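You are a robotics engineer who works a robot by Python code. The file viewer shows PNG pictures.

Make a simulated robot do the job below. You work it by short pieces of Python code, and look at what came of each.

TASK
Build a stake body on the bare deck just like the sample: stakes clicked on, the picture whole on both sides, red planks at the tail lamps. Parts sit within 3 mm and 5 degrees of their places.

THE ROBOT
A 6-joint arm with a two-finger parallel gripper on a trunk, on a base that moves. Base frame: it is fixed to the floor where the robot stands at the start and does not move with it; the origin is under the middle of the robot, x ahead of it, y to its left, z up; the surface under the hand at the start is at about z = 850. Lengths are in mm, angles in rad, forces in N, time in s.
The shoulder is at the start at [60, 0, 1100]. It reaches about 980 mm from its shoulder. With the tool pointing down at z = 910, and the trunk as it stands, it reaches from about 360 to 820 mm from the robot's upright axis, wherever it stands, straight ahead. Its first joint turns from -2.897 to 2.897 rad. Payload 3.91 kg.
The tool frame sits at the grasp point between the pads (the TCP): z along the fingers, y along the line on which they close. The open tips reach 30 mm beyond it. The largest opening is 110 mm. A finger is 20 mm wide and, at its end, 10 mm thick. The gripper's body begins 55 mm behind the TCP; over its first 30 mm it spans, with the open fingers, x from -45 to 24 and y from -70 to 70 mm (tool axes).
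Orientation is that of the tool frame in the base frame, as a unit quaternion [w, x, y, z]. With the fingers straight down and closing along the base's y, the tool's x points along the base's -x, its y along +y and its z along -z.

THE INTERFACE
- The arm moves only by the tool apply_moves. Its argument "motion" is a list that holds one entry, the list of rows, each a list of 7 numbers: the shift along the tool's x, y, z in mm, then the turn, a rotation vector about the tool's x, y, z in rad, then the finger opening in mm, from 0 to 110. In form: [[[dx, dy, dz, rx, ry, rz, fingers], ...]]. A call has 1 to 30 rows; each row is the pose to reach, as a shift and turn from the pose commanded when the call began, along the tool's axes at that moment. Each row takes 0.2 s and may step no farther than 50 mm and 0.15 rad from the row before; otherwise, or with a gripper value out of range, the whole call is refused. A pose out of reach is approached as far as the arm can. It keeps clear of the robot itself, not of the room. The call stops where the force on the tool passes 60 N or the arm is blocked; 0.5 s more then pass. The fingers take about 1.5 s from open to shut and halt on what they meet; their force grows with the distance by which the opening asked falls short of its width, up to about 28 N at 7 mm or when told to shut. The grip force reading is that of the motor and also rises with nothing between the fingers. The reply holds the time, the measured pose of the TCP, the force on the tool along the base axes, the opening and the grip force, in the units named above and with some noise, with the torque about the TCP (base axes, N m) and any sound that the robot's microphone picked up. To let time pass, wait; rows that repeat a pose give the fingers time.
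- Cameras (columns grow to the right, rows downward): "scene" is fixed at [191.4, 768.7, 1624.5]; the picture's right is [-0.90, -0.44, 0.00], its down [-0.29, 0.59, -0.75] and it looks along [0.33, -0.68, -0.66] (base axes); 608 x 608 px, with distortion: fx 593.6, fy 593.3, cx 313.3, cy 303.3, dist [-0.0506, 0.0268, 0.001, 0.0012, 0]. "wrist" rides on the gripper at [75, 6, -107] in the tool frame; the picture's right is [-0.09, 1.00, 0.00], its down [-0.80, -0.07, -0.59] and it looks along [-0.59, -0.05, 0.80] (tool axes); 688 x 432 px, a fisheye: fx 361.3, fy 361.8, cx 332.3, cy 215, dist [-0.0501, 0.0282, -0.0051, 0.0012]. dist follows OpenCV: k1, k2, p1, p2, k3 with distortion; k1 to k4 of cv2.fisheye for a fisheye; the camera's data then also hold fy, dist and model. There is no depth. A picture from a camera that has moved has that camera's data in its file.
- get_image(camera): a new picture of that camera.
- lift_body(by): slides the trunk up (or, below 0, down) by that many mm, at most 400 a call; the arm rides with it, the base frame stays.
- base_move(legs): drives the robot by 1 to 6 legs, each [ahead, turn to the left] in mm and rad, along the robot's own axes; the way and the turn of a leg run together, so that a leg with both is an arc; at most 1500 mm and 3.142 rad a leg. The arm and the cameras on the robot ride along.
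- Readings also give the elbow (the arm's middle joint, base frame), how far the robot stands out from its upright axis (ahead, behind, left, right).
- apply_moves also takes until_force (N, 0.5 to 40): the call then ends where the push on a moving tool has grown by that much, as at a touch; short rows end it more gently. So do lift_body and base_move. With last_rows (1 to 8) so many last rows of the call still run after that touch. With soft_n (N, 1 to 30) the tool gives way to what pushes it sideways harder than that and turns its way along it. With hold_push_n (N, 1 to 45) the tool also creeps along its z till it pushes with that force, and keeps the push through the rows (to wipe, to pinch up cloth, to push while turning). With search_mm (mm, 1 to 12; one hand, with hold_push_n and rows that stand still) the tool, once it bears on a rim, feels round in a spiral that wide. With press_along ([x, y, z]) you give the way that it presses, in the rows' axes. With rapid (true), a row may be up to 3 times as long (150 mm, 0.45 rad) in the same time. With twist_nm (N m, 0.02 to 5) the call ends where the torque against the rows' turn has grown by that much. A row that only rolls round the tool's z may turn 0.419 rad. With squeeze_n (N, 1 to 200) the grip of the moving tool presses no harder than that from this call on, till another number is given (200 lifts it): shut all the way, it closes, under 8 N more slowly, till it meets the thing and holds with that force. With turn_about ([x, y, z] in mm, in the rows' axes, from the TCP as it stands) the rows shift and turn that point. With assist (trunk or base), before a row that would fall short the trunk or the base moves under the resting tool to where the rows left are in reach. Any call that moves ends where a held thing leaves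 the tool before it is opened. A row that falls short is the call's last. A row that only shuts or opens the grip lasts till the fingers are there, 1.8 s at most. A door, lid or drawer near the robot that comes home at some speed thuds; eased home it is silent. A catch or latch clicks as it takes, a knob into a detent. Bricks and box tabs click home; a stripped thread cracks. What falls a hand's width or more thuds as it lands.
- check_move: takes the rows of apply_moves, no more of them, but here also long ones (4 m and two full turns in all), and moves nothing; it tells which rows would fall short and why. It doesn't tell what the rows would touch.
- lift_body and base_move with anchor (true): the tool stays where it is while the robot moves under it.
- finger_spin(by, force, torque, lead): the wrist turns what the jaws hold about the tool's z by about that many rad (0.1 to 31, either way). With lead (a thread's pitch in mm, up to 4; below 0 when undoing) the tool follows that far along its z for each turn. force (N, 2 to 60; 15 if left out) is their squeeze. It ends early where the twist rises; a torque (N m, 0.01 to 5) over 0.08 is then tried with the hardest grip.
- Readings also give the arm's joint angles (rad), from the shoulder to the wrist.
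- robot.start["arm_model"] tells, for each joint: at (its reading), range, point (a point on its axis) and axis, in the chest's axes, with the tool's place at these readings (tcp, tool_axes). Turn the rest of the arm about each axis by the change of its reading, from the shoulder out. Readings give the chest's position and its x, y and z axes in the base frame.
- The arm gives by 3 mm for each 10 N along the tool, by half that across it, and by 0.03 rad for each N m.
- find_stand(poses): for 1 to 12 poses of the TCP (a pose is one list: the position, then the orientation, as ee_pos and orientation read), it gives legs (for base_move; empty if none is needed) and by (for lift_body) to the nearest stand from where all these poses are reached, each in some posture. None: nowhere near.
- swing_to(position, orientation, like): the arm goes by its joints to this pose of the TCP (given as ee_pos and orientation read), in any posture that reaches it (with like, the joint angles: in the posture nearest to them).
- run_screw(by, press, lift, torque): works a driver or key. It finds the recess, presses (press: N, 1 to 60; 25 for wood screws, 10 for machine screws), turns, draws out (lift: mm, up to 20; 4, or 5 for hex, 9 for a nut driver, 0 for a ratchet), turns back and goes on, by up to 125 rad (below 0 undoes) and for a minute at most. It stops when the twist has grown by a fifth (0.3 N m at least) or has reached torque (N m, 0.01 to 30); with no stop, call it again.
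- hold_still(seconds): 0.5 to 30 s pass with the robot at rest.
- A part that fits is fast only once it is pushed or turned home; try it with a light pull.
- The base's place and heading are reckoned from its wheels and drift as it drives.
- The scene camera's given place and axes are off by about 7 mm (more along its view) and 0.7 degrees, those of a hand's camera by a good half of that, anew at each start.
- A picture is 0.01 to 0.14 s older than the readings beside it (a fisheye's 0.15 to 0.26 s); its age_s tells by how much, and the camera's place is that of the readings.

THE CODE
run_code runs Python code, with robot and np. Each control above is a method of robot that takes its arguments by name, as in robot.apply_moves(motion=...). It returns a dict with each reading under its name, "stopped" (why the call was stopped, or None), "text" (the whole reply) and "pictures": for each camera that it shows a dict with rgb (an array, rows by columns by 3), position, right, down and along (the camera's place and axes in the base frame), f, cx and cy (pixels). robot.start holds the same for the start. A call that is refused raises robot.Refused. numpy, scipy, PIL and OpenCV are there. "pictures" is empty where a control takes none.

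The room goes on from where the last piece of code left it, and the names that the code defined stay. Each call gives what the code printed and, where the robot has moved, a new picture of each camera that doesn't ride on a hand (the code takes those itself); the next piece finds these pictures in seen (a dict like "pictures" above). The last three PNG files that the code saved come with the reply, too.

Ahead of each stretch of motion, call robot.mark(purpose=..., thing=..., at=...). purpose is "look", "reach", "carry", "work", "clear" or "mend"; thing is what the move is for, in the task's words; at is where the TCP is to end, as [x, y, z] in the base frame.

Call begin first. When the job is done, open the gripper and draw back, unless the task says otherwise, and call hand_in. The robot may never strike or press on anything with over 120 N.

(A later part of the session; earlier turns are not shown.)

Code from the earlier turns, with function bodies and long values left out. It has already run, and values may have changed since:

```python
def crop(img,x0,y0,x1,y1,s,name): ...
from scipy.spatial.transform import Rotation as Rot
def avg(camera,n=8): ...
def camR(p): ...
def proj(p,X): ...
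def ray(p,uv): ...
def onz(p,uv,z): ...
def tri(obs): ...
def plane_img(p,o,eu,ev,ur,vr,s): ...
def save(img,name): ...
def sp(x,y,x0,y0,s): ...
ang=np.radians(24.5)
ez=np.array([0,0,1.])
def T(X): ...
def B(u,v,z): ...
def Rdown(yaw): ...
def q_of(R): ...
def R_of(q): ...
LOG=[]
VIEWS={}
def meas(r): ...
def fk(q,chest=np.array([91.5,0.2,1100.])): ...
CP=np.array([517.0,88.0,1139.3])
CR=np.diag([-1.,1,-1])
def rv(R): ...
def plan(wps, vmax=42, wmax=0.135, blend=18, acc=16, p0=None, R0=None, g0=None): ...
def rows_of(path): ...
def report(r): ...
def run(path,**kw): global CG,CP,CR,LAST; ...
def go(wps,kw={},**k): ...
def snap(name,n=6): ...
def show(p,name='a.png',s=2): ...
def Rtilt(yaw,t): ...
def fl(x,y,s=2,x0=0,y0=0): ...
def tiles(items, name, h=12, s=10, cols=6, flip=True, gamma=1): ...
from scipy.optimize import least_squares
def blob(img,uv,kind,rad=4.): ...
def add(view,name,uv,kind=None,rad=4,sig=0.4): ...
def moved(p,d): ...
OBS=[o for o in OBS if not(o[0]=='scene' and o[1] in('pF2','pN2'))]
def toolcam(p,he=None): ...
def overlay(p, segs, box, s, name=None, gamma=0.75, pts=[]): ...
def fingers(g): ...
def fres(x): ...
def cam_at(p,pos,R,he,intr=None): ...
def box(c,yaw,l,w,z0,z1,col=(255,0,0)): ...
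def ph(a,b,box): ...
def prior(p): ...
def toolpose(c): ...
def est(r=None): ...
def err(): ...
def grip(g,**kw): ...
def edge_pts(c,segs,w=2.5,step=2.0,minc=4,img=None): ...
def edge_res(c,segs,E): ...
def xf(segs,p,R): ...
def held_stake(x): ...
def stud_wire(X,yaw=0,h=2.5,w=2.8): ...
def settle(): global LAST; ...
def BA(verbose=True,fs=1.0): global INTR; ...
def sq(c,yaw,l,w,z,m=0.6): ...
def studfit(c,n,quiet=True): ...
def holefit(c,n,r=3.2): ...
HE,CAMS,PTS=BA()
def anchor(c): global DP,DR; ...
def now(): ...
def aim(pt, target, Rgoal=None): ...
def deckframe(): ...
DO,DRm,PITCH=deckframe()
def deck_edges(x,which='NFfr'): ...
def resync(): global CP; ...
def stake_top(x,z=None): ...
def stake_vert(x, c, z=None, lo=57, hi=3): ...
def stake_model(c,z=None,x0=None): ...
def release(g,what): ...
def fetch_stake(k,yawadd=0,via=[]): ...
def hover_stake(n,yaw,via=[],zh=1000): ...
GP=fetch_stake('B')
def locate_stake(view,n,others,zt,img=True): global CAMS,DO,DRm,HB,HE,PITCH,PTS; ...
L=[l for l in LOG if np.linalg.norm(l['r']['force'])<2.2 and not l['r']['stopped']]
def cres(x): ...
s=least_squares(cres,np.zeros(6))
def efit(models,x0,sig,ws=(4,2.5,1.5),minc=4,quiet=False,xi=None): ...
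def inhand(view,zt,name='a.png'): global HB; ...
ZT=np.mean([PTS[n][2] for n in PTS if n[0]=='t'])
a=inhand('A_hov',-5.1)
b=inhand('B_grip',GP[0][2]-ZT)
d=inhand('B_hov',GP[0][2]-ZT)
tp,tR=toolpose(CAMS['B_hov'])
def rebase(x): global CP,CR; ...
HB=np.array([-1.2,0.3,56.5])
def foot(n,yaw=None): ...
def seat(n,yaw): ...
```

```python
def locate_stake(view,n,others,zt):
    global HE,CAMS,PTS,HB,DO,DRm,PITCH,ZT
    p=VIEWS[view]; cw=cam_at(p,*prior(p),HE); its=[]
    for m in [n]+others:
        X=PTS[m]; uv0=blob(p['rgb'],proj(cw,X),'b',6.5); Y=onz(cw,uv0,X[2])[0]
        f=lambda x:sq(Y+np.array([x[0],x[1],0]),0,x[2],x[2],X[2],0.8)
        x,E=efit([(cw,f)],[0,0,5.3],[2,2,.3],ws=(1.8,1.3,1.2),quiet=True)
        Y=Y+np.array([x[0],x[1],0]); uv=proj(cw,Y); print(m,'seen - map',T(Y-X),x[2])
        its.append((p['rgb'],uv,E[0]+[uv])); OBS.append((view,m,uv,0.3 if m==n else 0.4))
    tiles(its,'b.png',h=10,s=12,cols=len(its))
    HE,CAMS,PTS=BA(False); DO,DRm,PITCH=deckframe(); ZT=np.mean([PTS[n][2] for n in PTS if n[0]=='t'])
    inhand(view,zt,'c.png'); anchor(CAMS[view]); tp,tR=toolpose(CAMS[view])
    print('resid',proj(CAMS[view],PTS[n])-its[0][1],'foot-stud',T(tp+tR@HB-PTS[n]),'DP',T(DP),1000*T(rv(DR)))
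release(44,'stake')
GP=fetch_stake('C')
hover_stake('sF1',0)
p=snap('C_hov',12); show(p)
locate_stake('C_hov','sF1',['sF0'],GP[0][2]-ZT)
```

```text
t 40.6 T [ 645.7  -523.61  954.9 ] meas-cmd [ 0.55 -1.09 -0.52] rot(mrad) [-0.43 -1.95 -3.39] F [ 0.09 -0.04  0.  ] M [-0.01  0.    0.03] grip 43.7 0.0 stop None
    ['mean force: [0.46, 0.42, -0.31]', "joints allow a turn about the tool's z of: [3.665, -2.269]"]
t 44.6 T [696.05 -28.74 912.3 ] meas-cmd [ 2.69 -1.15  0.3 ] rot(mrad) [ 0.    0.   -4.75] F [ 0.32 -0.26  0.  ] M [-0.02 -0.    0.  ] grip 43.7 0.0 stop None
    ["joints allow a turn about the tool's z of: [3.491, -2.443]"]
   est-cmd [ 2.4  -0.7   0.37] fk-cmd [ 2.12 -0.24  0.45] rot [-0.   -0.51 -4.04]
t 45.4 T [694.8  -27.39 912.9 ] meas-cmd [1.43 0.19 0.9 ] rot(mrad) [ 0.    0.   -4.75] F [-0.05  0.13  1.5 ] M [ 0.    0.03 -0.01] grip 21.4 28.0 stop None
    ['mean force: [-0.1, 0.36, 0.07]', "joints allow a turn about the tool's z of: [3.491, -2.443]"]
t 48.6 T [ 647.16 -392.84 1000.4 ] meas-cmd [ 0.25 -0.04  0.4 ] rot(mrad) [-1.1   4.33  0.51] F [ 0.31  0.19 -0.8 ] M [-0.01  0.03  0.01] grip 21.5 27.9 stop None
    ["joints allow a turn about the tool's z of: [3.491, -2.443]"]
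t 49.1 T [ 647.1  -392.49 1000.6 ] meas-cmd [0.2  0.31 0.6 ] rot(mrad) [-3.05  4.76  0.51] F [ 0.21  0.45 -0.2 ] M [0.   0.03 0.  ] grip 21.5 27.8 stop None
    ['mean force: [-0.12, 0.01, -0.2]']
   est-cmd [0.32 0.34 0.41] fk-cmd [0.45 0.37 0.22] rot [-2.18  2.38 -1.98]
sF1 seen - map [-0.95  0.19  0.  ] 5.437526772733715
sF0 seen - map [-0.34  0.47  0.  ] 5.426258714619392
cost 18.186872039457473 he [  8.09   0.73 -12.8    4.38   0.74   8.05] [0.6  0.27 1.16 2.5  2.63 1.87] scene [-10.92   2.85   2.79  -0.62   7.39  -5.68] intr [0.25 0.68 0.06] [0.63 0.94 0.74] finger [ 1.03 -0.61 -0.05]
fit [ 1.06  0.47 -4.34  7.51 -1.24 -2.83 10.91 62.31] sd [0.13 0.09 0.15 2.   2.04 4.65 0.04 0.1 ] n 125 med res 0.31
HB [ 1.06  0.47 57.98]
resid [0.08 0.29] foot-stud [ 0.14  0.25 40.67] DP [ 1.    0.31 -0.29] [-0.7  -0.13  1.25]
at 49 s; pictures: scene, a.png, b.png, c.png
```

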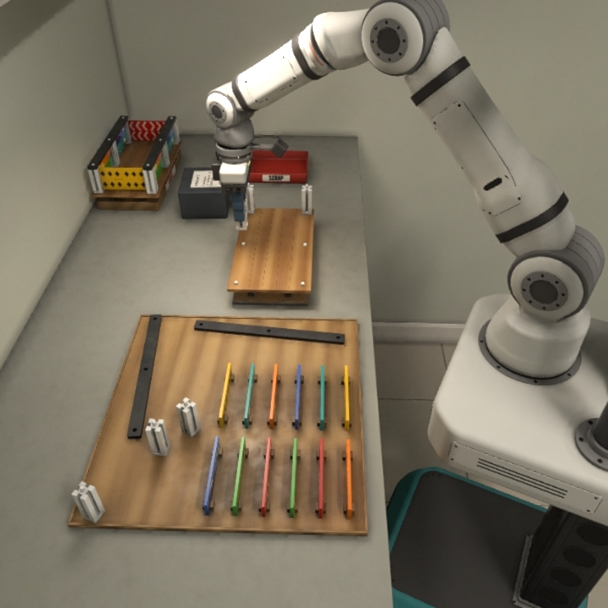

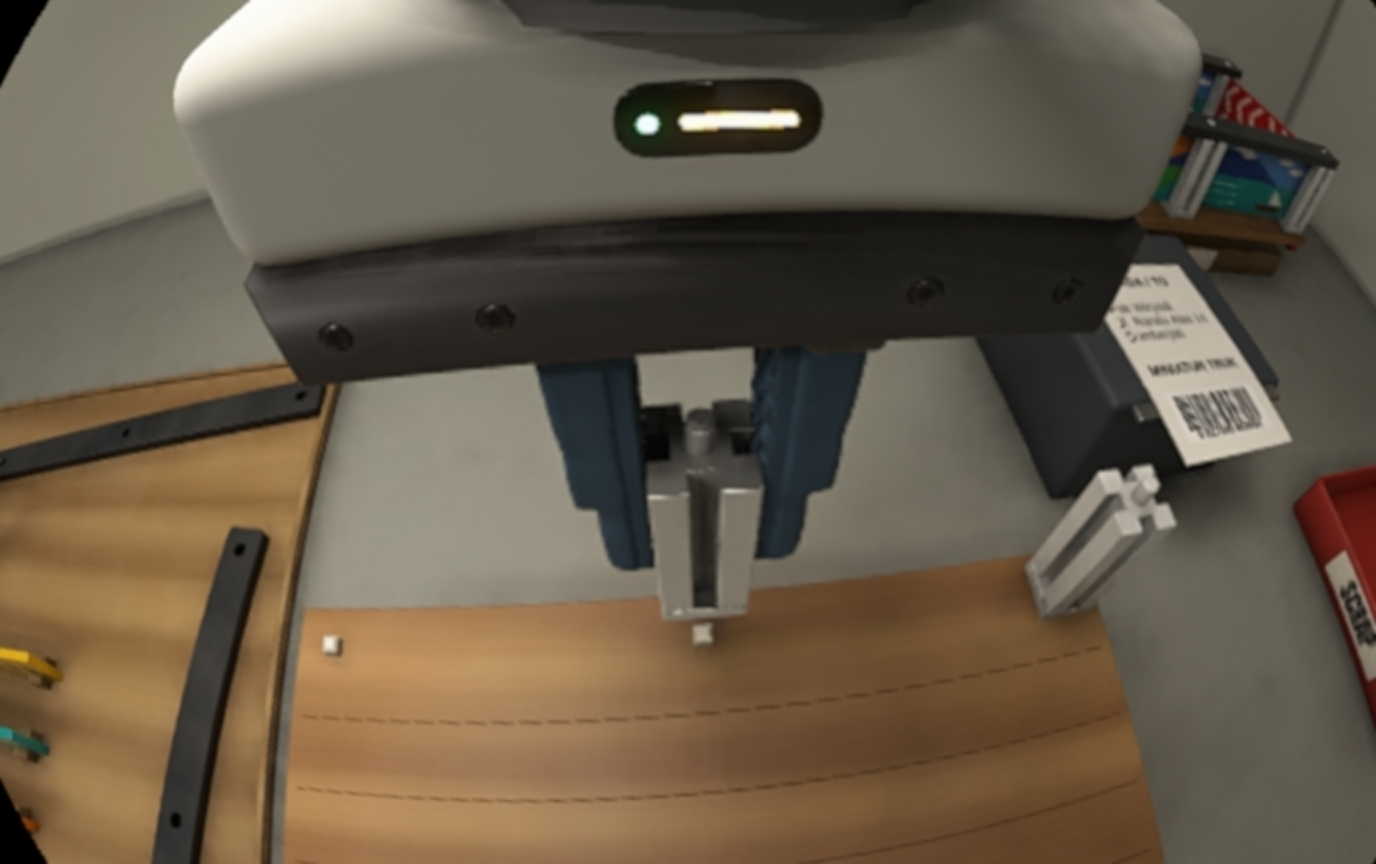

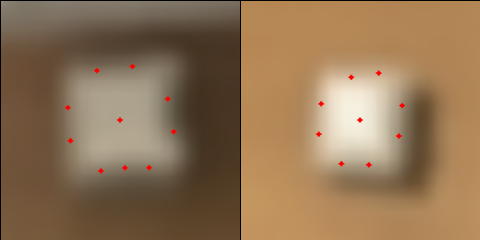

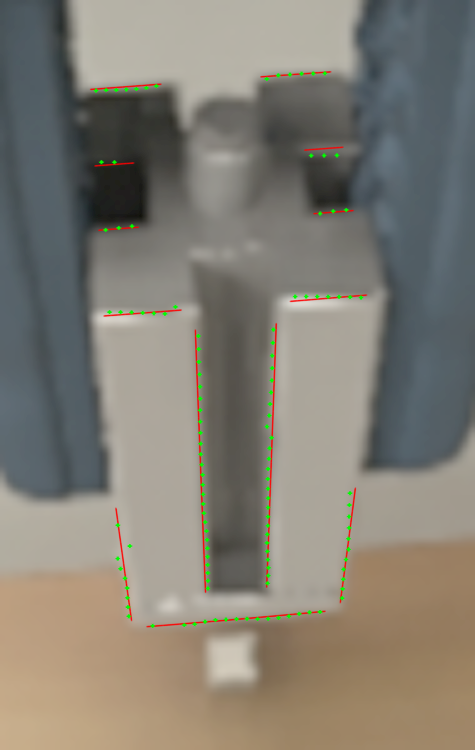

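```python
r=seat('sF1',0)
JI=[0,1,3,4,5,6]
FKO=np.array([0,0.7,-0.4])
def ik(p,R,q0):
    q=np.array(q0,float)
    def f(y):
        q[JI]=y; a,b=fk(q); return np.r_[a+FKO-p,300*rv(b@R.T)]
    s=least_squares(f,q[JI]); q[JI]=s.x; return q.copy()
qp=None
for l in LOG:
    q=np.array(l['r']['joint angles']); qc=ik(l['cp'],l['cr'],q)
    print(l['r']['time_s'],'err',(1000*(q-qc))[JI].round(1),'dq',None if qp is None else (1000*(qc-qp))[JI].round(0),'S' if l['r']['stopped'] else '',round(np.linalg.norm(l['r']['force']),1)); qp=qc
```

```text
t 50.5 T [ 647.46 -393.64  963.8 ] meas-cmd [ 0.78 -0.44  0.97] rot(mrad) [-3.05  4.76  0.51] F [-0.38  0.61 -1.3 ] M [ 0.03  0.03 -0.02] grip 21.5 28.2 stop None
    ["joints allow a turn about the tool's z of: [3.491, -2.443]"]
   foot - stud top [-1.03 -1.11  4.5 ] [-3.02  0.55 -0.4 ]
t 52.7 T [ 647.92 -392.86  955.1 ] meas-cmd [ 0.21 -0.77  6.07] rot(mrad) [-3.48  2.81  0.51] F [ 0.22  0.23 -2.8 ] M [-0.03 -0.03 -0.02] grip 21.5 28.7 stop stopped in row 9: the force on the tool changed by as much as was asked; the commanded pose now lies on the row's line, as far along as the tool got
    ["joints allow a turn about the tool's z of: [3.491, -2.443]", 'heard: snap', "stopped in row 9: the force on the tool changed by as much as was asked; the commanded pose now lies on the row's line, as far along as the tool got"]
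   foot - stud top [ 1.17 -0.36 -4.  ] [-4.08 -1.15  0.63]
t 53.5 T [ 647.92 -392.86  955.1 ] meas-cmd [ 0.21 -0.77 -2.02] rot(mrad) [-3.05  4.76  0.51] F [-1.3   1.25 -4.1 ] M [ 0.   -0.02 -0.02] grip 21.5 28.1 stop None
    ['mean force: [-1.51, -0.05, -4.47]', "joints allow a turn about the tool's z of: [3.491, -2.443]"]
   foot - stud top [ 1.17 -0.36 -4.  ] [-4.08 -1.15  0.63]
5.3 err [ 2.4 -5.9 11.3 -2.  -2.   0.5] dq None  0.8
8.3 err [ 2.  -0.7 -0.2 -2.5  0.7 -0.9] dq [-164. -400.  820. -347.  174.  -80.]  0.9
12.1 err [-4.2 -2.2  3.7 -3.2 -2.5  5.6] dq [ -547.  -289.   621.    -0.  -332. -1068.]  0.9
14.2 err [-2.8 -0.2 -1.2 -5.3  2.4  9.1] dq [   4.  171.   23.    0. -194.    1.]  0.9
15.0 err [-2.8 -2.2 -1.2 -5.3  4.4  9.1] dq [ 0. -0.  0. -0. -0. -0.]  1.7
18.4 err [ 0.9 -0.9 -1.   4.4  3.5 -3.6] dq [ 775.  186. -704.    0.  519. -734.]  1.2
18.9 err [ 0.9 -0.9  1.   4.4  1.5 -1.6] dq [-0. -0.  0. -0. -0.  0.]  0.5
20.4 err [ 2.2 -2.1  5.1  3.  -5.7 -3.2] dq [  2.  50.  26.  -6. -78.   2.]  0.8
23.0 err [ 3.  -5.   1.7  3.1  3.5 -3.2] dq [ -2.  15.   5.  -0. -20.   2.] S 1.3
24.1 err [ 3.  -0.1  3.6  2.1 -5.2 -1.1] dq [ 0. -7. -2.  0.  9. -0.]  4.8
25.3 err [ 3.   1.9  3.6  3.1 -6.2 -3.1] dq [ 0. -0.  0.  0.  0. -0.]  1.0
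29.3 err [-0.5 -2.1  4.5 -3.1 -3.5  2.4] dq [-853.  -15.  185.    5. -169. 1488.]  0.4
30.3 err [-0.5 -1.1  3.5 -3.1 -3.5  2.4] dq [-0.  0. -0. -0.  0.  0.]  1.1
33.9 err [-2.9  2.6 -7.1 -2.5  8.3  2.7] dq [ 707.  181. -642.    0.  461.  225.]  0.7
34.4 err [-2.9  1.6 -5.1 -2.5  6.3  0.7] dq [-0. -0.  0.  0.  0. -0.]  1.3
35.7 err [-0.2 -0.4 -2.  -2.   5.7  5.8] dq [  4.  37.  38.  -1. -74.  -1.]  0.5
38.1 err [ 1.4 -6.4 -2.2  2.   6.9  3.1] dq [ -3.  18.   2.  -0. -20.   3.] S 1.1
39.0 err [ 1.4  0.2  3.1  0.  -3.   4.1] dq [-0. -9. -3.  0. 12.  0.]  5.3
40.6 err [ 1.4  2.2 -0.9  2.  -3.   3.1] dq [-0.  0. -0. -0.  0.  0.]  0.1
44.6 err [ 0.7  2.7 -7.4 -0.1  4.   3.2] dq [-799. -218.  584.    0. -367.  272.]  0.4
45.4 err [ 0.7  2.7 -9.4 -0.1  6.   3.2] dq [-0. -0.  0. -0. -0.  0.]  1.5
48.6 err [-1.7  2.3 -3.1 -3.   1.2  6.3] dq [ 638.  -31. -236.   -0.  267. -111.]  0.9
49.1 err [-1.7  0.3 -1.1 -3.   1.2  6.3] dq [ 0. -0. -0. -0.  0.  0.]  0.5
50.5 err [ 0.5 -2.4  0.7 -3.   1.   3. ] dq [  1.  50.  22.  -0. -72.  -1.]  1.5
52.7 err [-0.  -8.7 -4.  -3.  10.   2.6] dq [ -2.  20.   5.  -0. -25.   2.] S 2.8
53.5 err [-0.   3.  -0.8 -3.  -4.9  2.6] dq [ -0. -12.  -3.   0.  15.   0.]  4.5
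at 54 s; pictures: scene
```

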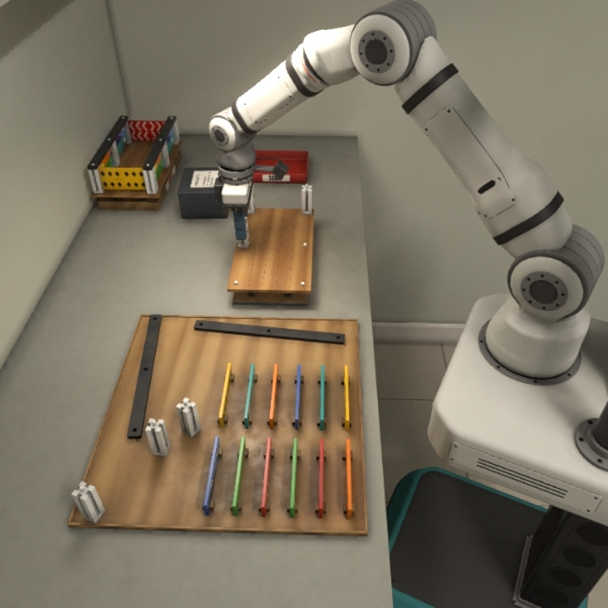

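```python
release(44,'stake')
GP=fetch_stake('D')
hover_stake('sN1',0)
p=snap('D_hov',12); show(p)
locate_stake('D_hov','sN1',['sN0'],GP[0][2]-ZT)
```

```text
t 55.1 T [ 648.19 -392.99  954.8 ] meas-cmd [ 0.48 -0.89 -2.32] rot(mrad) [-3.48  2.81  0.51] F [ 0.39  0.37 -0.4 ] M [ 0.01 -0.02  0.05] grip 43.4 0.0 stop None
    ['mean force: [-0.88, -0.08, -0.17]', "joints allow a turn about the tool's z of: [3.491, -2.443]"]
t 58.9 T [685.98  52.12 908.7 ] meas-cmd [ 0.97 -2.18 -3.3 ] rot(mrad) [ 5.26  3.51 -2.11] F [-0.53 -0.2   0.  ] M [0.   0.03 0.02] grip 43.4 0.0 stop None
    ["joints allow a turn about the tool's z of: [3.665, -2.269]"]
   est-cmd [ 1.12 -2.01 -3.01] fk-cmd [ 1.26 -1.84 -2.72] rot [ 4.37  2.53 -2.93]
t 59.7 T [686.43  52.14 909.1 ] meas-cmd [ 1.42 -2.16 -2.9 ] rot(mrad) [ 5.26  3.51 -2.11] F [ 0.43 -0.75  0.  ] M [0.03 0.02 0.01] grip 21.7 28.1 stop None
    ['mean force: [0.24, -0.08, 0.25]', "joints allow a turn about the tool's z of: [3.665, -2.269]"]
t 63.4 T [ 517.59 -392.37 1001.3 ] meas-cmd [0.53 0.   1.3 ] rot(mrad) [ 1.1  -4.33 -1.44] F [ 0.31 -0.03  0.  ] M [-0.02 -0.   -0.01] grip 21.4 28.5 stop None
    ["joints allow a turn about the tool's z of: [3.665, -2.269]"]
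t 63.9 T [ 517.86 -392.27 1001.3 ] meas-cmd [0.8 0.1 1.3] rot(mrad) [-0.43 -1.95  0.51] F [ 0.29 -0.57 -0.4 ] M [ 0.01 -0.    0.03] grip 21.4 28.0 stop None
    ['mean force: [0.26, 0.33, -0.31]']
   est-cmd [1.04 0.11 1.03] fk-cmd [1.29 0.11 0.75] rot [-0.12 -2.15 -1.33]
sN1 seen - map [-0.46  0.45  0.  ] 5.231599367985776
sN0 seen - map [-0.29  0.66  0.  ] 5.3603559311140945
cost 18.85668041850988 he [  7.99   0.74 -12.62   4.35   0.58   8.07] [0.6  0.27 1.16 2.51 2.62 1.87] scene [-11.13   3.38   2.86  -0.61   7.31  -5.81] intr [0.23 0.72 0.07] [0.63 0.95 0.74] finger [ 0.98 -0.63 -0.08]
fit [-1.72  0.14 -7.93  7.13 -0.3   0.54 10.92 62.31] sd [0.12 0.08 0.14 1.9  1.88 4.43 0.04 0.1 ] n 138 med res 0.27
HB [-1.72  0.14 54.38]
resid [-0.    0.09] foot-stud [ 3.46 -0.27 45.39] DP [0.56 0.31 0.13] [-0.47 -0.05  0.32]
at 64 s; pictures: scene, a.png, b.png, c.png
```

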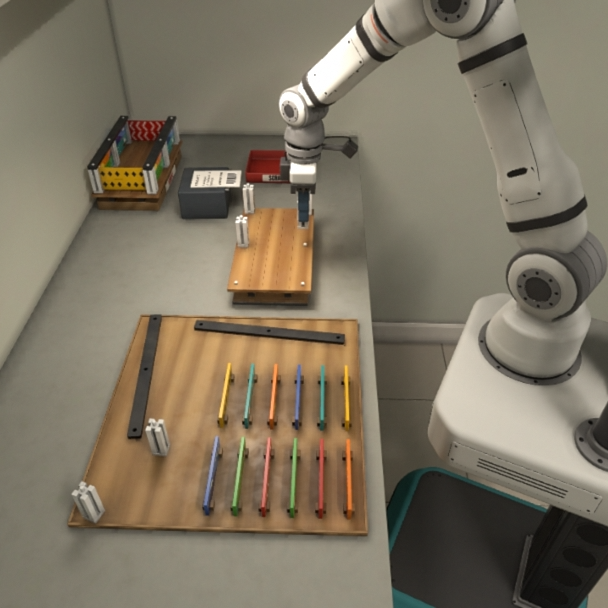

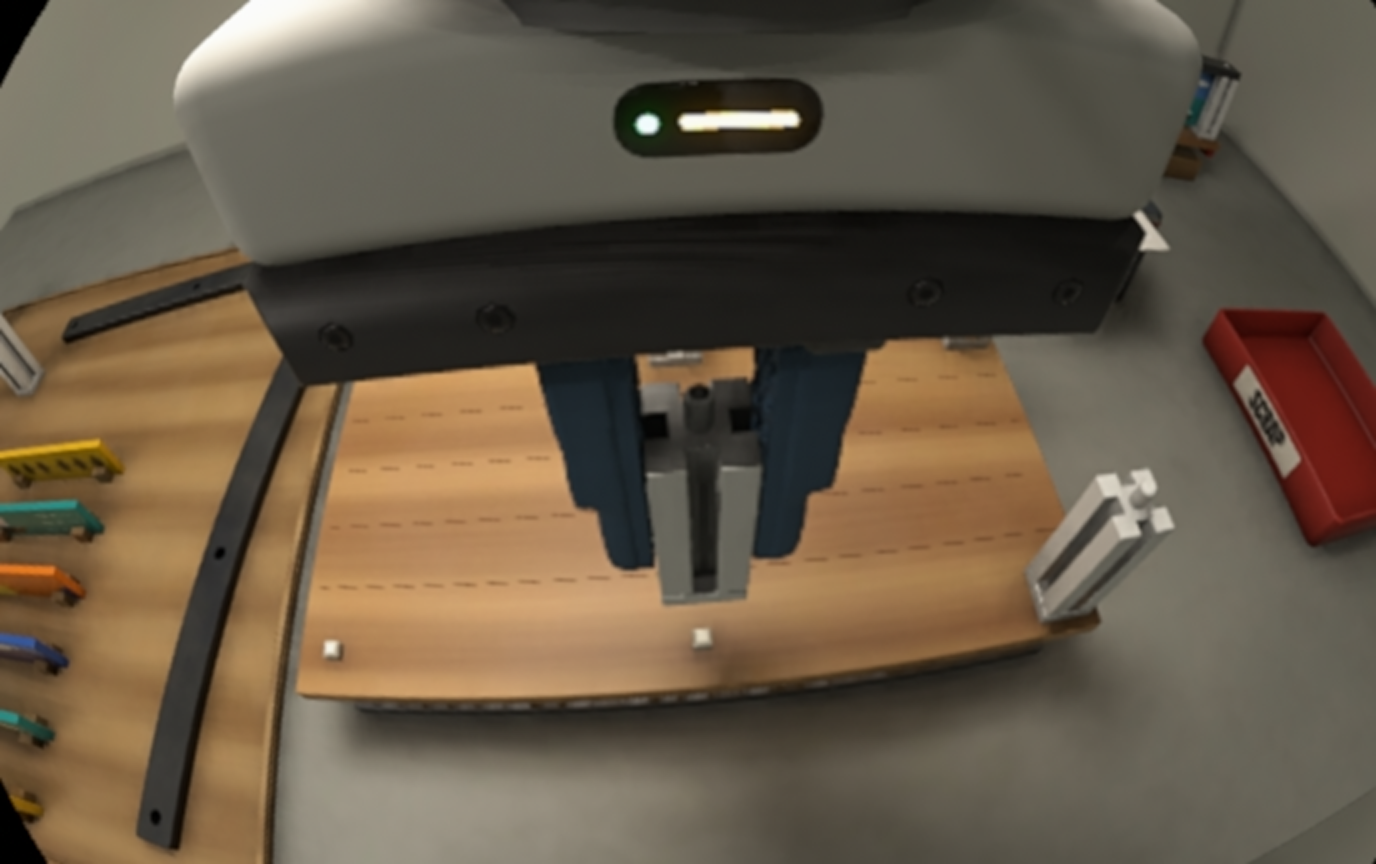

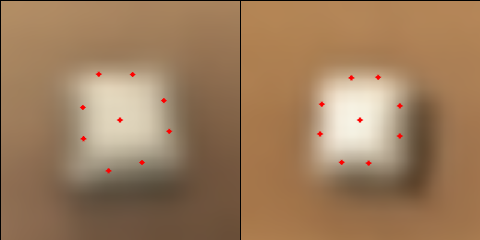

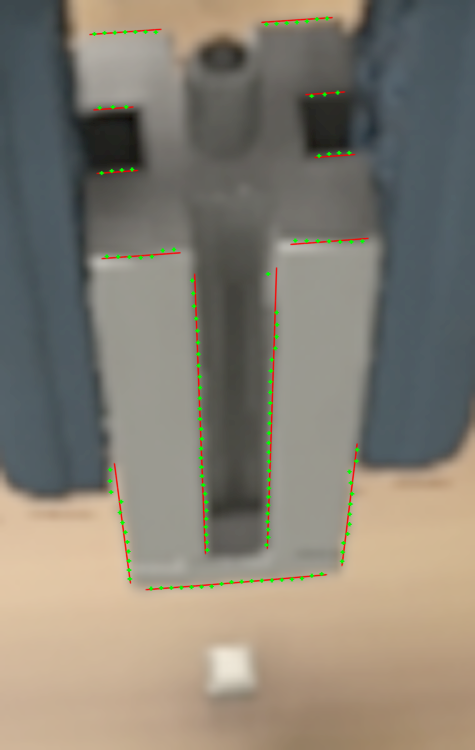

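```python
r=seat('sN1',0)
```

```text
t 65.1 T [ 514.03 -395.36  959.1 ] meas-cmd [ 0.3  -3.23  0.99] rot(mrad) [-0.85 -3.91  0.51] F [-0.11  0.49  0.  ] M [ 0.01 -0.04 -0.03] grip 21.4 27.9 stop None
    ["joints allow a turn about the tool's z of: [3.665, -2.269]"]
   foot - stud top [-1.   -2.42  2.62] [-0.61 -2.17 -1.76]
t 67.4 T [ 515.81 -392.66  950.8 ] meas-cmd [ 1.08 -2.95  4.62] rot(mrad) [-4.76 -3.05  0.51] F [ 0.01 -2.64 -0.8 ] M [0.11 0.02 0.02] grip 21.4 27.6 stop stopped in row 9: the force on the tool changed by as much as was asked; the commanded pose now lies on the row's line, as far along as the tool got
    ["joints allow a turn about the tool's z of: [3.665, -2.269]", 'heard: snap', "stopped in row 9: the force on the tool changed by as much as was asked; the commanded pose now lies on the row's line, as far along as the tool got"]
   foot - stud top [ 0.35 -0.48 -3.71] [-5.12 -3.54 -1.65]
at 67 s; pictures: scene
```

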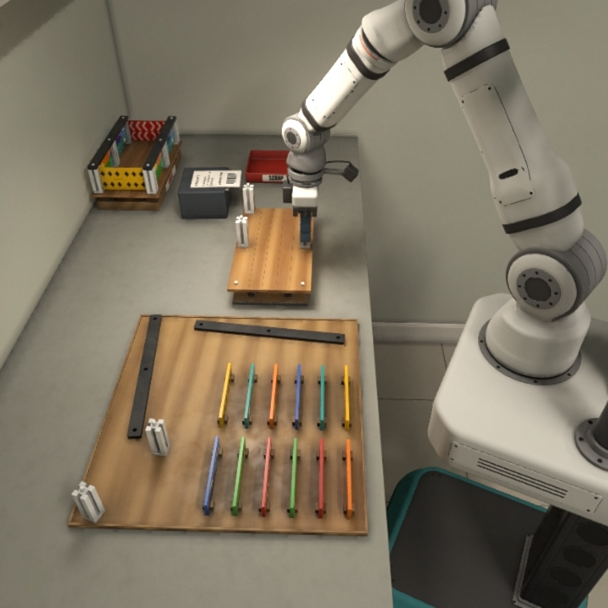

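```python
r=run([(CP+ez*d,CR,10) for d in (0.7,1.4,1.4,1.4)]); foot('sN1')
def seat(n,yaw):
    Rg=Rdown(np.radians(yaw-0.18))
    P,_=aim(HB,PTS[n]+ez*4,Rg)
    go([(P,Rg,10)],vmax=20,acc=7); foot(n)
    robot.mark(purpose='work',thing='click the stake onto its stud',at=(P-ez*9).tolist())
    P,R=aim(HB,PTS[n]+ez*1.5)
    r=run([(P,R,10)]+[(P-ez*d,R,10) for d in (1.2,2.4,3.6,4.8,6,7.2,8.4,9.6,10.8)],until_force=8); d=foot(n)
    if r['stopped']: resync()
    if 'snap' in r['text'] and r['stopped'] and r['ee_pos'][2]-HB[2]<898.3:
        r=run([(CP+ez*d,CR,10) for d in (0.8,1.6,1.6,1.6)]); foot(n)
    return r
```

```text
t 68.2 T [ 515.81 -392.66  950.8 ] meas-cmd [ 1.08 -2.95 -1.82] rot(mrad) [-4.76 -3.05  0.51] F [-0.76 -6.25 -4.3 ] M [-0.04 -0.04  0.05] grip 21.4 27.7 stop None
    ['mean force: [1.99, -5.48, -4.32]', "joints allow a turn about the tool's z of: [3.665, -2.269]"]
   foot - stud top [-0.13 -0.05 -3.24] [-5.12 -3.54 -1.65]
at 68 s; pictures: scene
```

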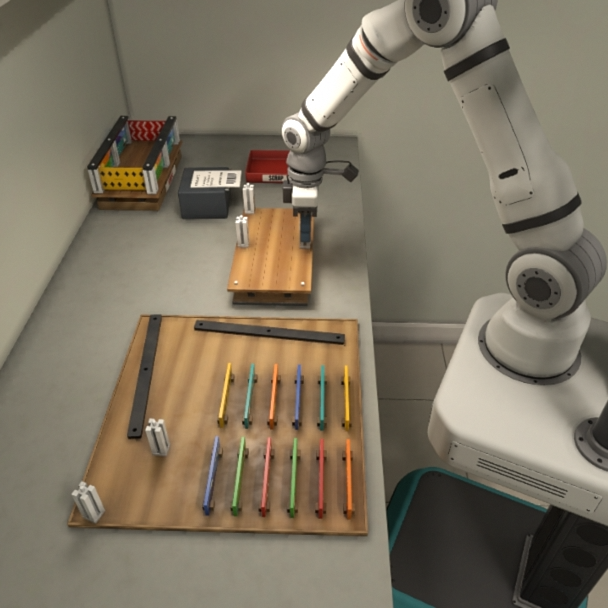

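```python
release(44,'stake')
GP=fetch_stake('E')
snap('E_grip')
hover_stake('sF0',0)
p=snap('E_hov',12); show(p)
locate_stake('E_hov','sF0',[],GP[0][2]-ZT)
```

```text
t 69.8 T [ 515.99 -392.74  950.5 ] meas-cmd [ 1.26 -3.03 -2.12] rot(mrad) [-2.38 -1.53  0.51] F [ 0.15 -0.4  -0.4 ] M [0.02 0.02 0.01] grip 43.6 0.1 stop None
    ['mean force: [-0.08, -0.33, 0.47]', "joints allow a turn about the tool's z of: [3.665, -2.269]"]
t 74.0 T [725.74  91.15 913.7 ] meas-cmd [ 1.21 -1.96  1.7 ] rot(mrad) [-2.87  4.88 -1.19] F [0.07 0.41 0.2 ] M [-0.02  0.02  0.02] grip 43.6 0.0 stop None
    ["joints allow a turn about the tool's z of: [2.618, -3.316]"]
   est-cmd [ 1.13 -2.35  2.28] fk-cmd [ 1.06 -2.75  2.86] rot [-2.25  2.63 -2.26]
t 75.0 T [725.74  91.15 913.4 ] meas-cmd [ 1.21 -1.96  1.4 ] rot(mrad) [-3.37  2.94 -1.19] F [-0.08 -0.18  0.1 ] M [-0.01  0.02 -0.01] grip 21.2 28.6 stop None
    ['mean force: [0.25, -0.19, 0.03]', "joints allow a turn about the tool's z of: [2.618, -3.316]"]
t 78.2 T [ 648.19 -264.95 1000.7 ] meas-cmd [ 1.03 -2.2   0.7 ] rot(mrad) [ 4.76  3.05 -5.35] F [-0.43  0.75  0.  ] M [-0.01 -0.02  0.02] grip 21.2 27.7 stop None
    ["joints allow a turn about the tool's z of: [3.316, -2.618]"]
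t 78.7 T [ 648.31 -264.68 1000.8 ] meas-cmd [ 1.16 -1.93  0.8 ] rot(mrad) [ 2.81  3.48 -5.35] F [-0.02 -0.76  0.  ] M [-0.02 -0.01  0.02] grip 21.2 28.2 stop None
    ['mean force: [0.29, 0.11, -0.31]']
   est-cmd [ 1.01 -1.88  0.74] fk-cmd [ 0.87 -1.84  0.68] rot [ 2.12  1.37 -4.97]
sF0 seen - map [1.04 0.39 0.  ] 5.348210802151317
cost 20.42922633384079 he [  8.05   0.75 -12.68   4.25   0.67   8.21] [0.59 0.27 1.15 2.53 2.62 1.87] scene [-11.09   3.9    3.25  -0.56   7.36  -5.96] intr [0.23 0.78 0.02] [0.63 0.95 0.74] finger [ 1.   -0.62 -0.05]
fit [-0.44  0.4  -3.34  5.21 -2.29 -1.63 10.91 62.31] sd [0.13 0.09 0.15 1.95 2.03 4.6  0.04 0.1 ] n 126 med res 0.28
HB [-0.44  0.4  58.98]
resid [-0.08 -0.16] foot-stud [ 0.76 -1.96 39.94] DP [ 0.06  0.08 -0.66] [ 0.16  0.94 -0.32]
at 79 s; pictures: scene, a.png, b.png, c.png
```

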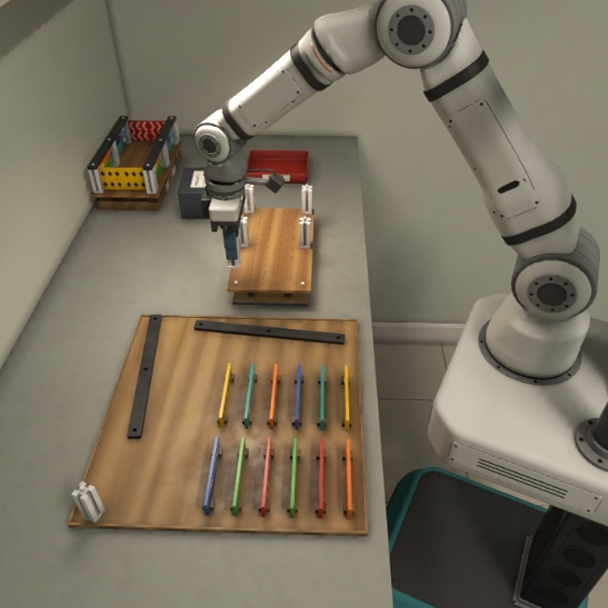

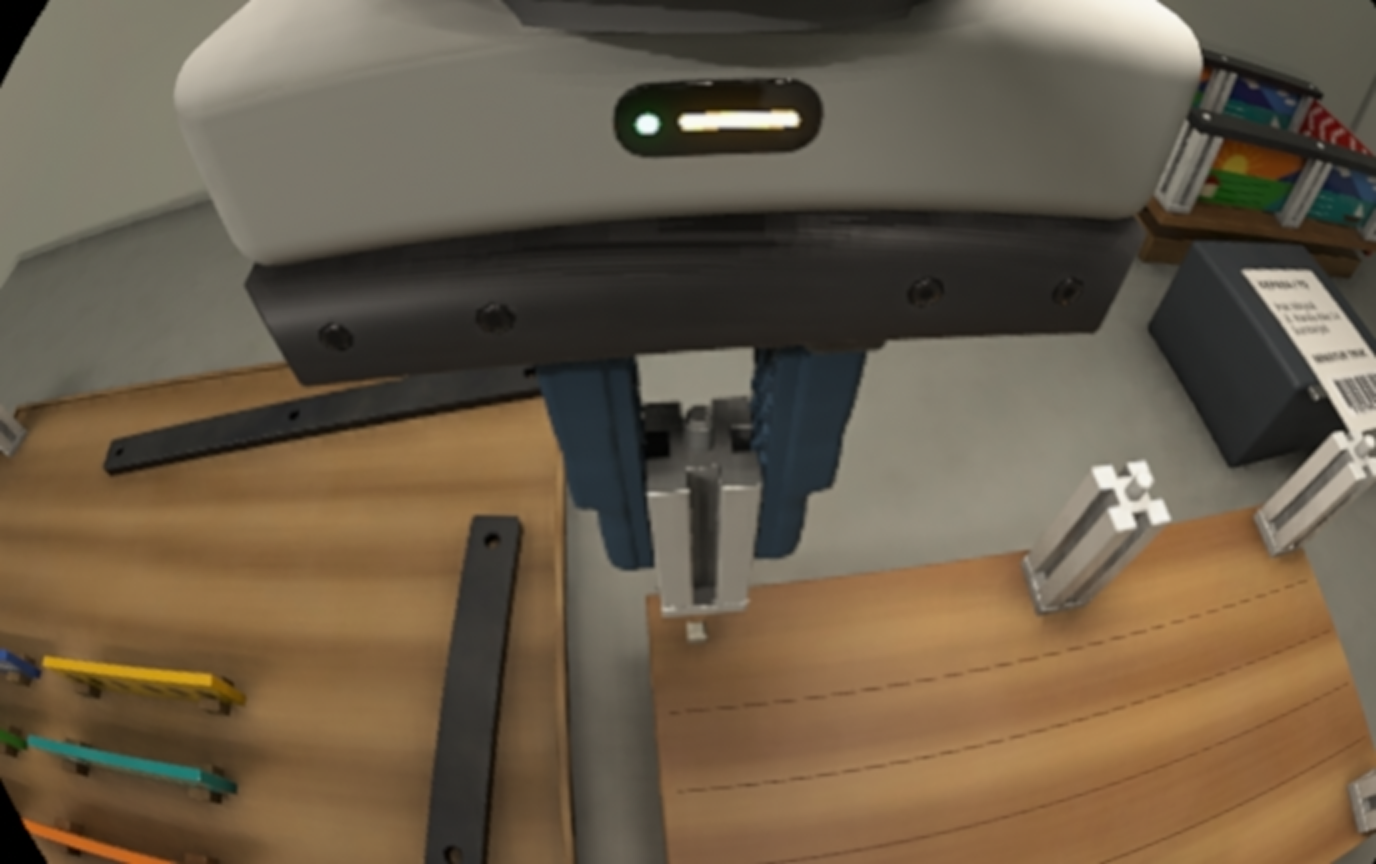

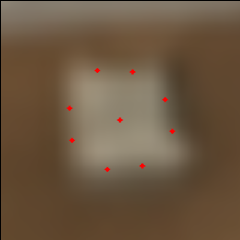

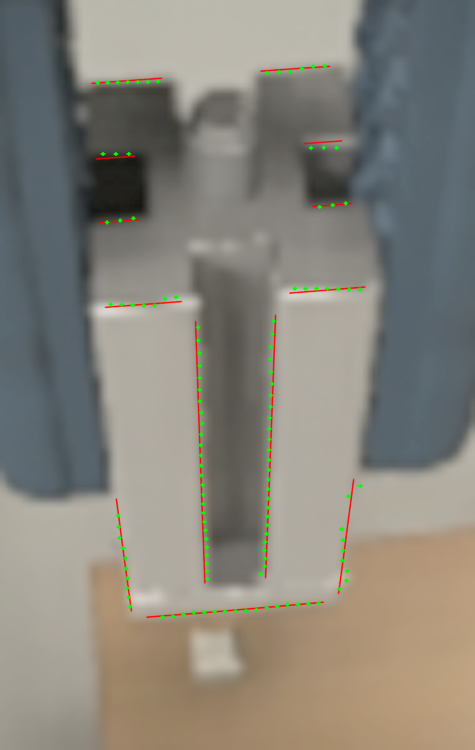

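```python
r=seat('sF0',0)
```

```text
t 80.1 T [ 648.01 -261.25  964.2 ] meas-cmd [ 1.7  -0.58  0.14] rot(mrad) [ 2.81  3.48 -5.35] F [ 0.45 -0.21 -0.9 ] M [0.02 0.   0.01] grip 21.2 27.7 stop None
    ["joints allow a turn about the tool's z of: [3.316, -2.618]"]
   foot - stud top [-0.77  0.38  3.15] [ 2.67  3.51 -6.27]
t 82.1 T [ 648.81 -263.59  959.8 ] meas-cmd [ 1.73 -2.54  8.19] rot(mrad) [-3.05  4.76 -3.39] F [-0.12 -0.5   1.9 ] M [-0.04  0.02 -0.02] grip 21.2 28.4 stop stopped in row 8: the force on the tool changed by as much as was asked; the commanded pose now lies on the row's line, as far along as the tool got
    ["joints allow a turn about the tool's z of: [3.316, -2.618]", "stopped in row 8: the force on the tool changed by as much as was asked; the commanded pose now lies on the row's line, as far along as the tool got"]
   foot - stud top [ 0.13 -0.2  -0.93] [-1.56  6.23 -6.28]
at 82 s; pictures: scene
```

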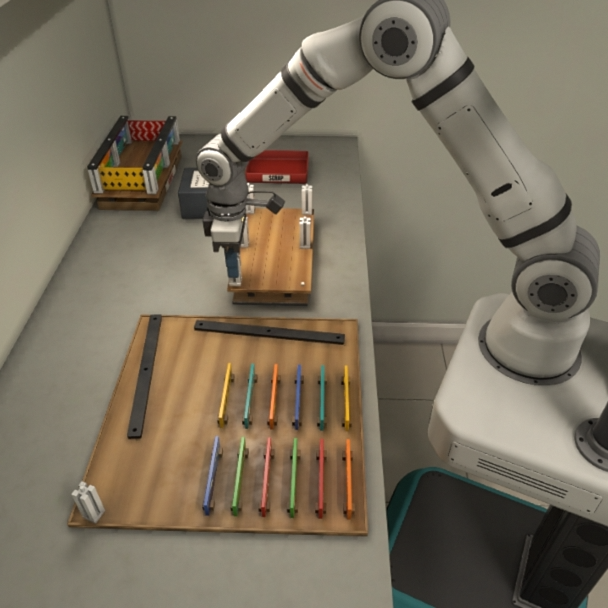

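```python
p=snap('E_low',10); cw=cam_at(p,*now(),HE)
def camfit(c,segs,sig=(1.5,1.5,1,1.5,1.5,1.5),ws=(3,2,1.5),minc=4,quiet=False):
    # refine a camera pose against known edges (the model is moved the other way)
    tp,tR=toolpose(c)
    def f(x):
        Rr=Rot.from_rotvec(-x[3:]/1000).as_matrix()
        return [(tp+Rr@(np.array(s[0])-tp-x[:3]),tp+Rr@(np.array(s[1])-tp-x[:3])) for s in segs]
    x,E=efit([(c,f)],np.zeros(6),sig,ws=ws,minc=minc,quiet=quiet)
    q=cam_at(c,tp+x[:3],Rot.from_rotvec(x[3:]/1000).as_matrix()@tR,HE)
    return q,E[0]
def dk(u0,v0,u1,v1,z=-4.9): return xf([((u0,v0,z),(u1,v1,z))],DO,DRm)
segs=dk(80.8,110,80.8,15)+dk(45,145.6,-5,145.6)+stake_top([*T(PTS['sF1'])[:2],-0.18],896.7+62.3)
c2,E=camfit(cw,segs)
tp,tR=toolpose(c2); print(T(tp+tR@HB-PTS['sF0']))
overlay(c2,segs+xf(held_stake([*HB[:2],HB[2]-62.3,5,0,0,10.92,62.3]),tp,tR),(280,150,688,432),3,'a.png',0.8,E)
```

```text
fit [ 0.5   1.27 -0.41  1.11 -1.39 -0.15] sd [0.18 0.09 0.16 1.26 1.32 1.12] n 154 med res 0.18
[ 1.22  0.78 -1.34]
at 82 s; pictures: a.png
```

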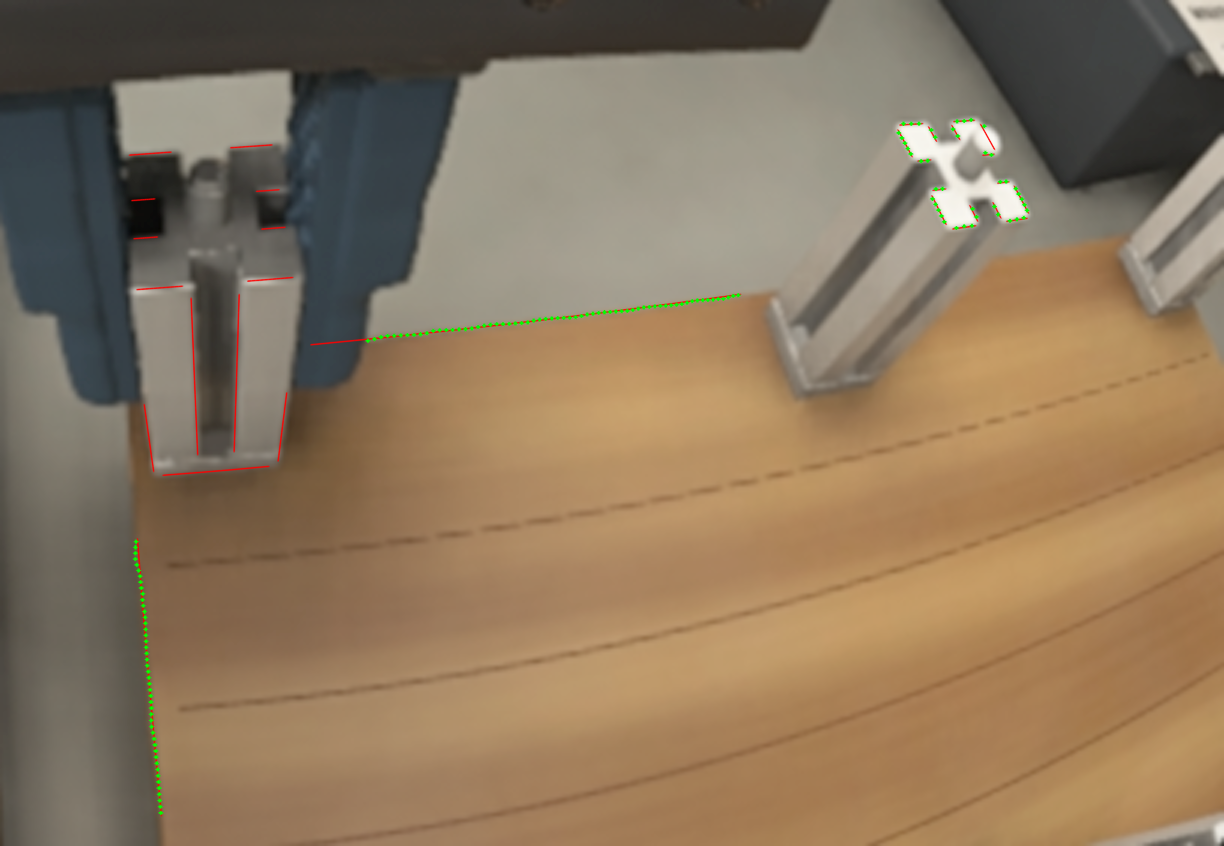

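```python
P=CP+B(-1.2,-0.8,0.6)
r=run([(P,CR,10),(P,CR,10)]+[(P-ez*d,CR,10) for d in (1,2,3,4,5,6,7,8,9)],until_force=8); d=foot('sF0')
if r['stopped']: resync()
if 'snap' in r['text'] and r['stopped'] and r['ee_pos'][2]-HB[2]<898.3:
    r=run([(CP+ez*d,CR,10) for d in (0.8,1.6,1.6,1.6)]); foot('sF0')
```

```text
t 84.8 T [ 646.31 -263.77  957.1 ] meas-cmd [ 0.43 -1.92  5.69] rot(mrad) [-1.53  2.38 -3.39] F [0.02 0.76 0.9 ] M [ 0.   -0.02  0.01] grip 21.2 28.1 stop stopped in row 11: the force on the tool changed by as much as was asked; the commanded pose now lies on the row's line, as far along as the tool got
    ["joints allow a turn about the tool's z of: [3.316, -2.618]", 'heard: snap', "stopped in row 11: the force on the tool changed by as much as was asked; the commanded pose now lies on the row's line, as far along as the tool got"]
   foot - stud top [-0.71 -0.64 -5.09] [-0.58  4.78 -5.69]
t 85.7 T [ 646.27 -263.86  957.2 ] meas-cmd [ 0.39 -2.01 -0.78] rot(mrad) [ 0.85  3.91 -3.39] F [-0.52  4.41 -0.6 ] M [-0.02 -0.06  0.  ] grip 21.2 27.9 stop None
    ['mean force: [-0.96, 2.34, -1.25]', "joints allow a turn about the tool's z of: [3.316, -2.618]"]
   foot - stud top [-0.64 -0.47 -5.09] [ 0.07  4.53 -4.41]
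at 86 s; pictures: scene
```

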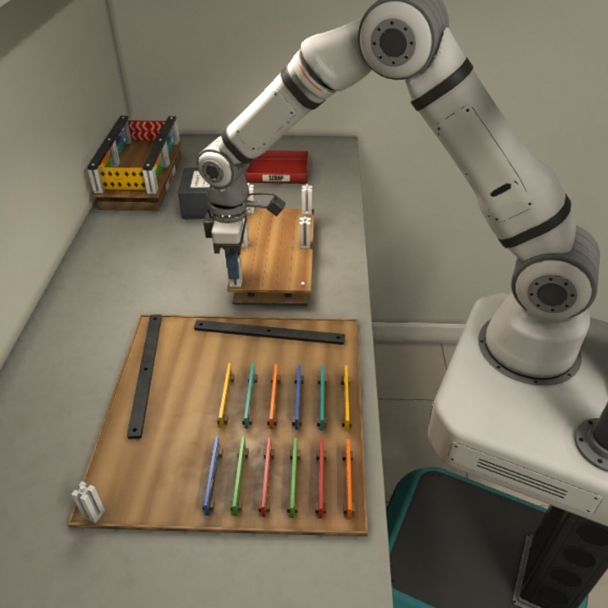

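```python
r=run([(CP+ez*1.0,CR,10)]*3); foot('sF0')
if r['ee_pos'][2]<957.6 and r['force'][2]<-2:
    release(44,'stake')
    GP=fetch_stake('F')
    snap('F_grip')
    hover_stake('sN0',0)
    p=snap('F_hov',12); show(p)
    locate_stake('F_hov','sN0',[],GP[0][2]-ZT)
```

```text
t 86.4 T [ 646.18 -263.82  957.2 ] meas-cmd [ 0.3  -1.97 -1.78] rot(mrad) [ 0.43  1.95 -3.39] F [ 1.76  0.96 -7.2 ] M [ 0.02 -0.11  0.03] grip 21.2 27.4 stop None
    ['mean force: [1.19, 1.04, -6.06]', "joints allow a turn about the tool's z of: [3.316, -2.618]"]
   foot - stud top [-1.03 -0.31 -4.03] [-1.02  1.74 -4.41]
t 88.0 T [ 646.27 -263.86  956.8 ] meas-cmd [ 0.39 -2.01 -2.18] rot(mrad) [ 0.43  1.95 -3.39] F [0.36 0.06 0.  ] M [-0.01 -0.    0.01] grip 43.3 0.0 stop None
    ['mean force: [0.42, 0.42, -0.48]', "joints allow a turn about the tool's z of: [3.316, -2.618]"]
t 92.0 T [797.86 204.55 912.3 ] meas-cmd [0.24 0.2  0.3 ] rot(mrad) [ 1.11  2.6  -4.42] F [-0.61  0.83  0.7 ] M [-0.03 -0.03  0.01] grip 43.3 0.1 stop None
    ["joints allow a turn about the tool's z of: [3.665, -2.094]"]
   est-cmd [0.23 0.3  0.45] fk-cmd [0.23 0.4  0.59] rot [-0.15  1.56 -3.76]
t 93.0 T [797.19 204.52 912.6 ] meas-cmd [-0.43  0.18  0.6 ] rot(mrad) [ 1.86  0.75 -4.42] F [-1.25 -0.09  1.2 ] M [ 0.03 -0.01 -0.01] grip 21.6 28.5 stop None
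    ['mean force: [0.17, -0.03, 0.26]', "joints allow a turn about the tool's z of: [3.665, -2.094]"]
t 97.1 T [ 518.17 -263.29  998.2 ] meas-cmd [ 0.66 -1.01 -1.8 ] rot(mrad) [-1.53  2.38 -3.39] F [-0.11 -0.72 -0.3 ] M [ 0.02  0.   -0.03] grip 21.6 28.1 stop None
    ["joints allow a turn about the tool's z of: [3.491, -2.443]"]
t 97.6 T [ 518.53 -263.23  998.1 ] meas-cmd [ 1.01 -0.96 -1.9 ] rot(mrad) [ 0.43  1.95 -3.39] F [-0.5   0.34 -0.5 ] M [ 0.   -0.01 -0.01] grip 21.6 28.1 stop None
    ['mean force: [0.0, -0.34, -0.76]']
   est-cmd [ 1.05 -1.01 -1.69] fk-cmd [ 1.1  -1.06 -1.47] rot [-1.05  1.35 -4.76]
sN0 seen - map [0.35 0.38 0.  ] 5.340459354620876
cost 20.817370475321635 he [  8.06   0.75 -12.67   4.22   0.69   8.34] [0.59 0.26 1.15 2.54 2.62 1.87] scene [-10.98   4.07   3.29  -0.54   7.36  -6.09] intr [0.24 0.8  0.  ] [0.63 0.96 0.74] finger [ 1.   -0.62 -0.04]
fit [-1.16  0.09 -3.9   8.    1.51 -4.99 10.91 62.32] sd [0.13 0.09 0.14 1.98 1.89 4.53 0.04 0.1 ] n 130 med res 0.23
HB [-1.16  0.09 58.42]
resid [-0.07 -0.05] foot-stud [ 2.12 -1.44 38.4 ] DP [ 0.31  0.33 -0.63] [0.46 0.05 0.39]
at 98 s; pictures: scene, a.png, b.png, c.png
```

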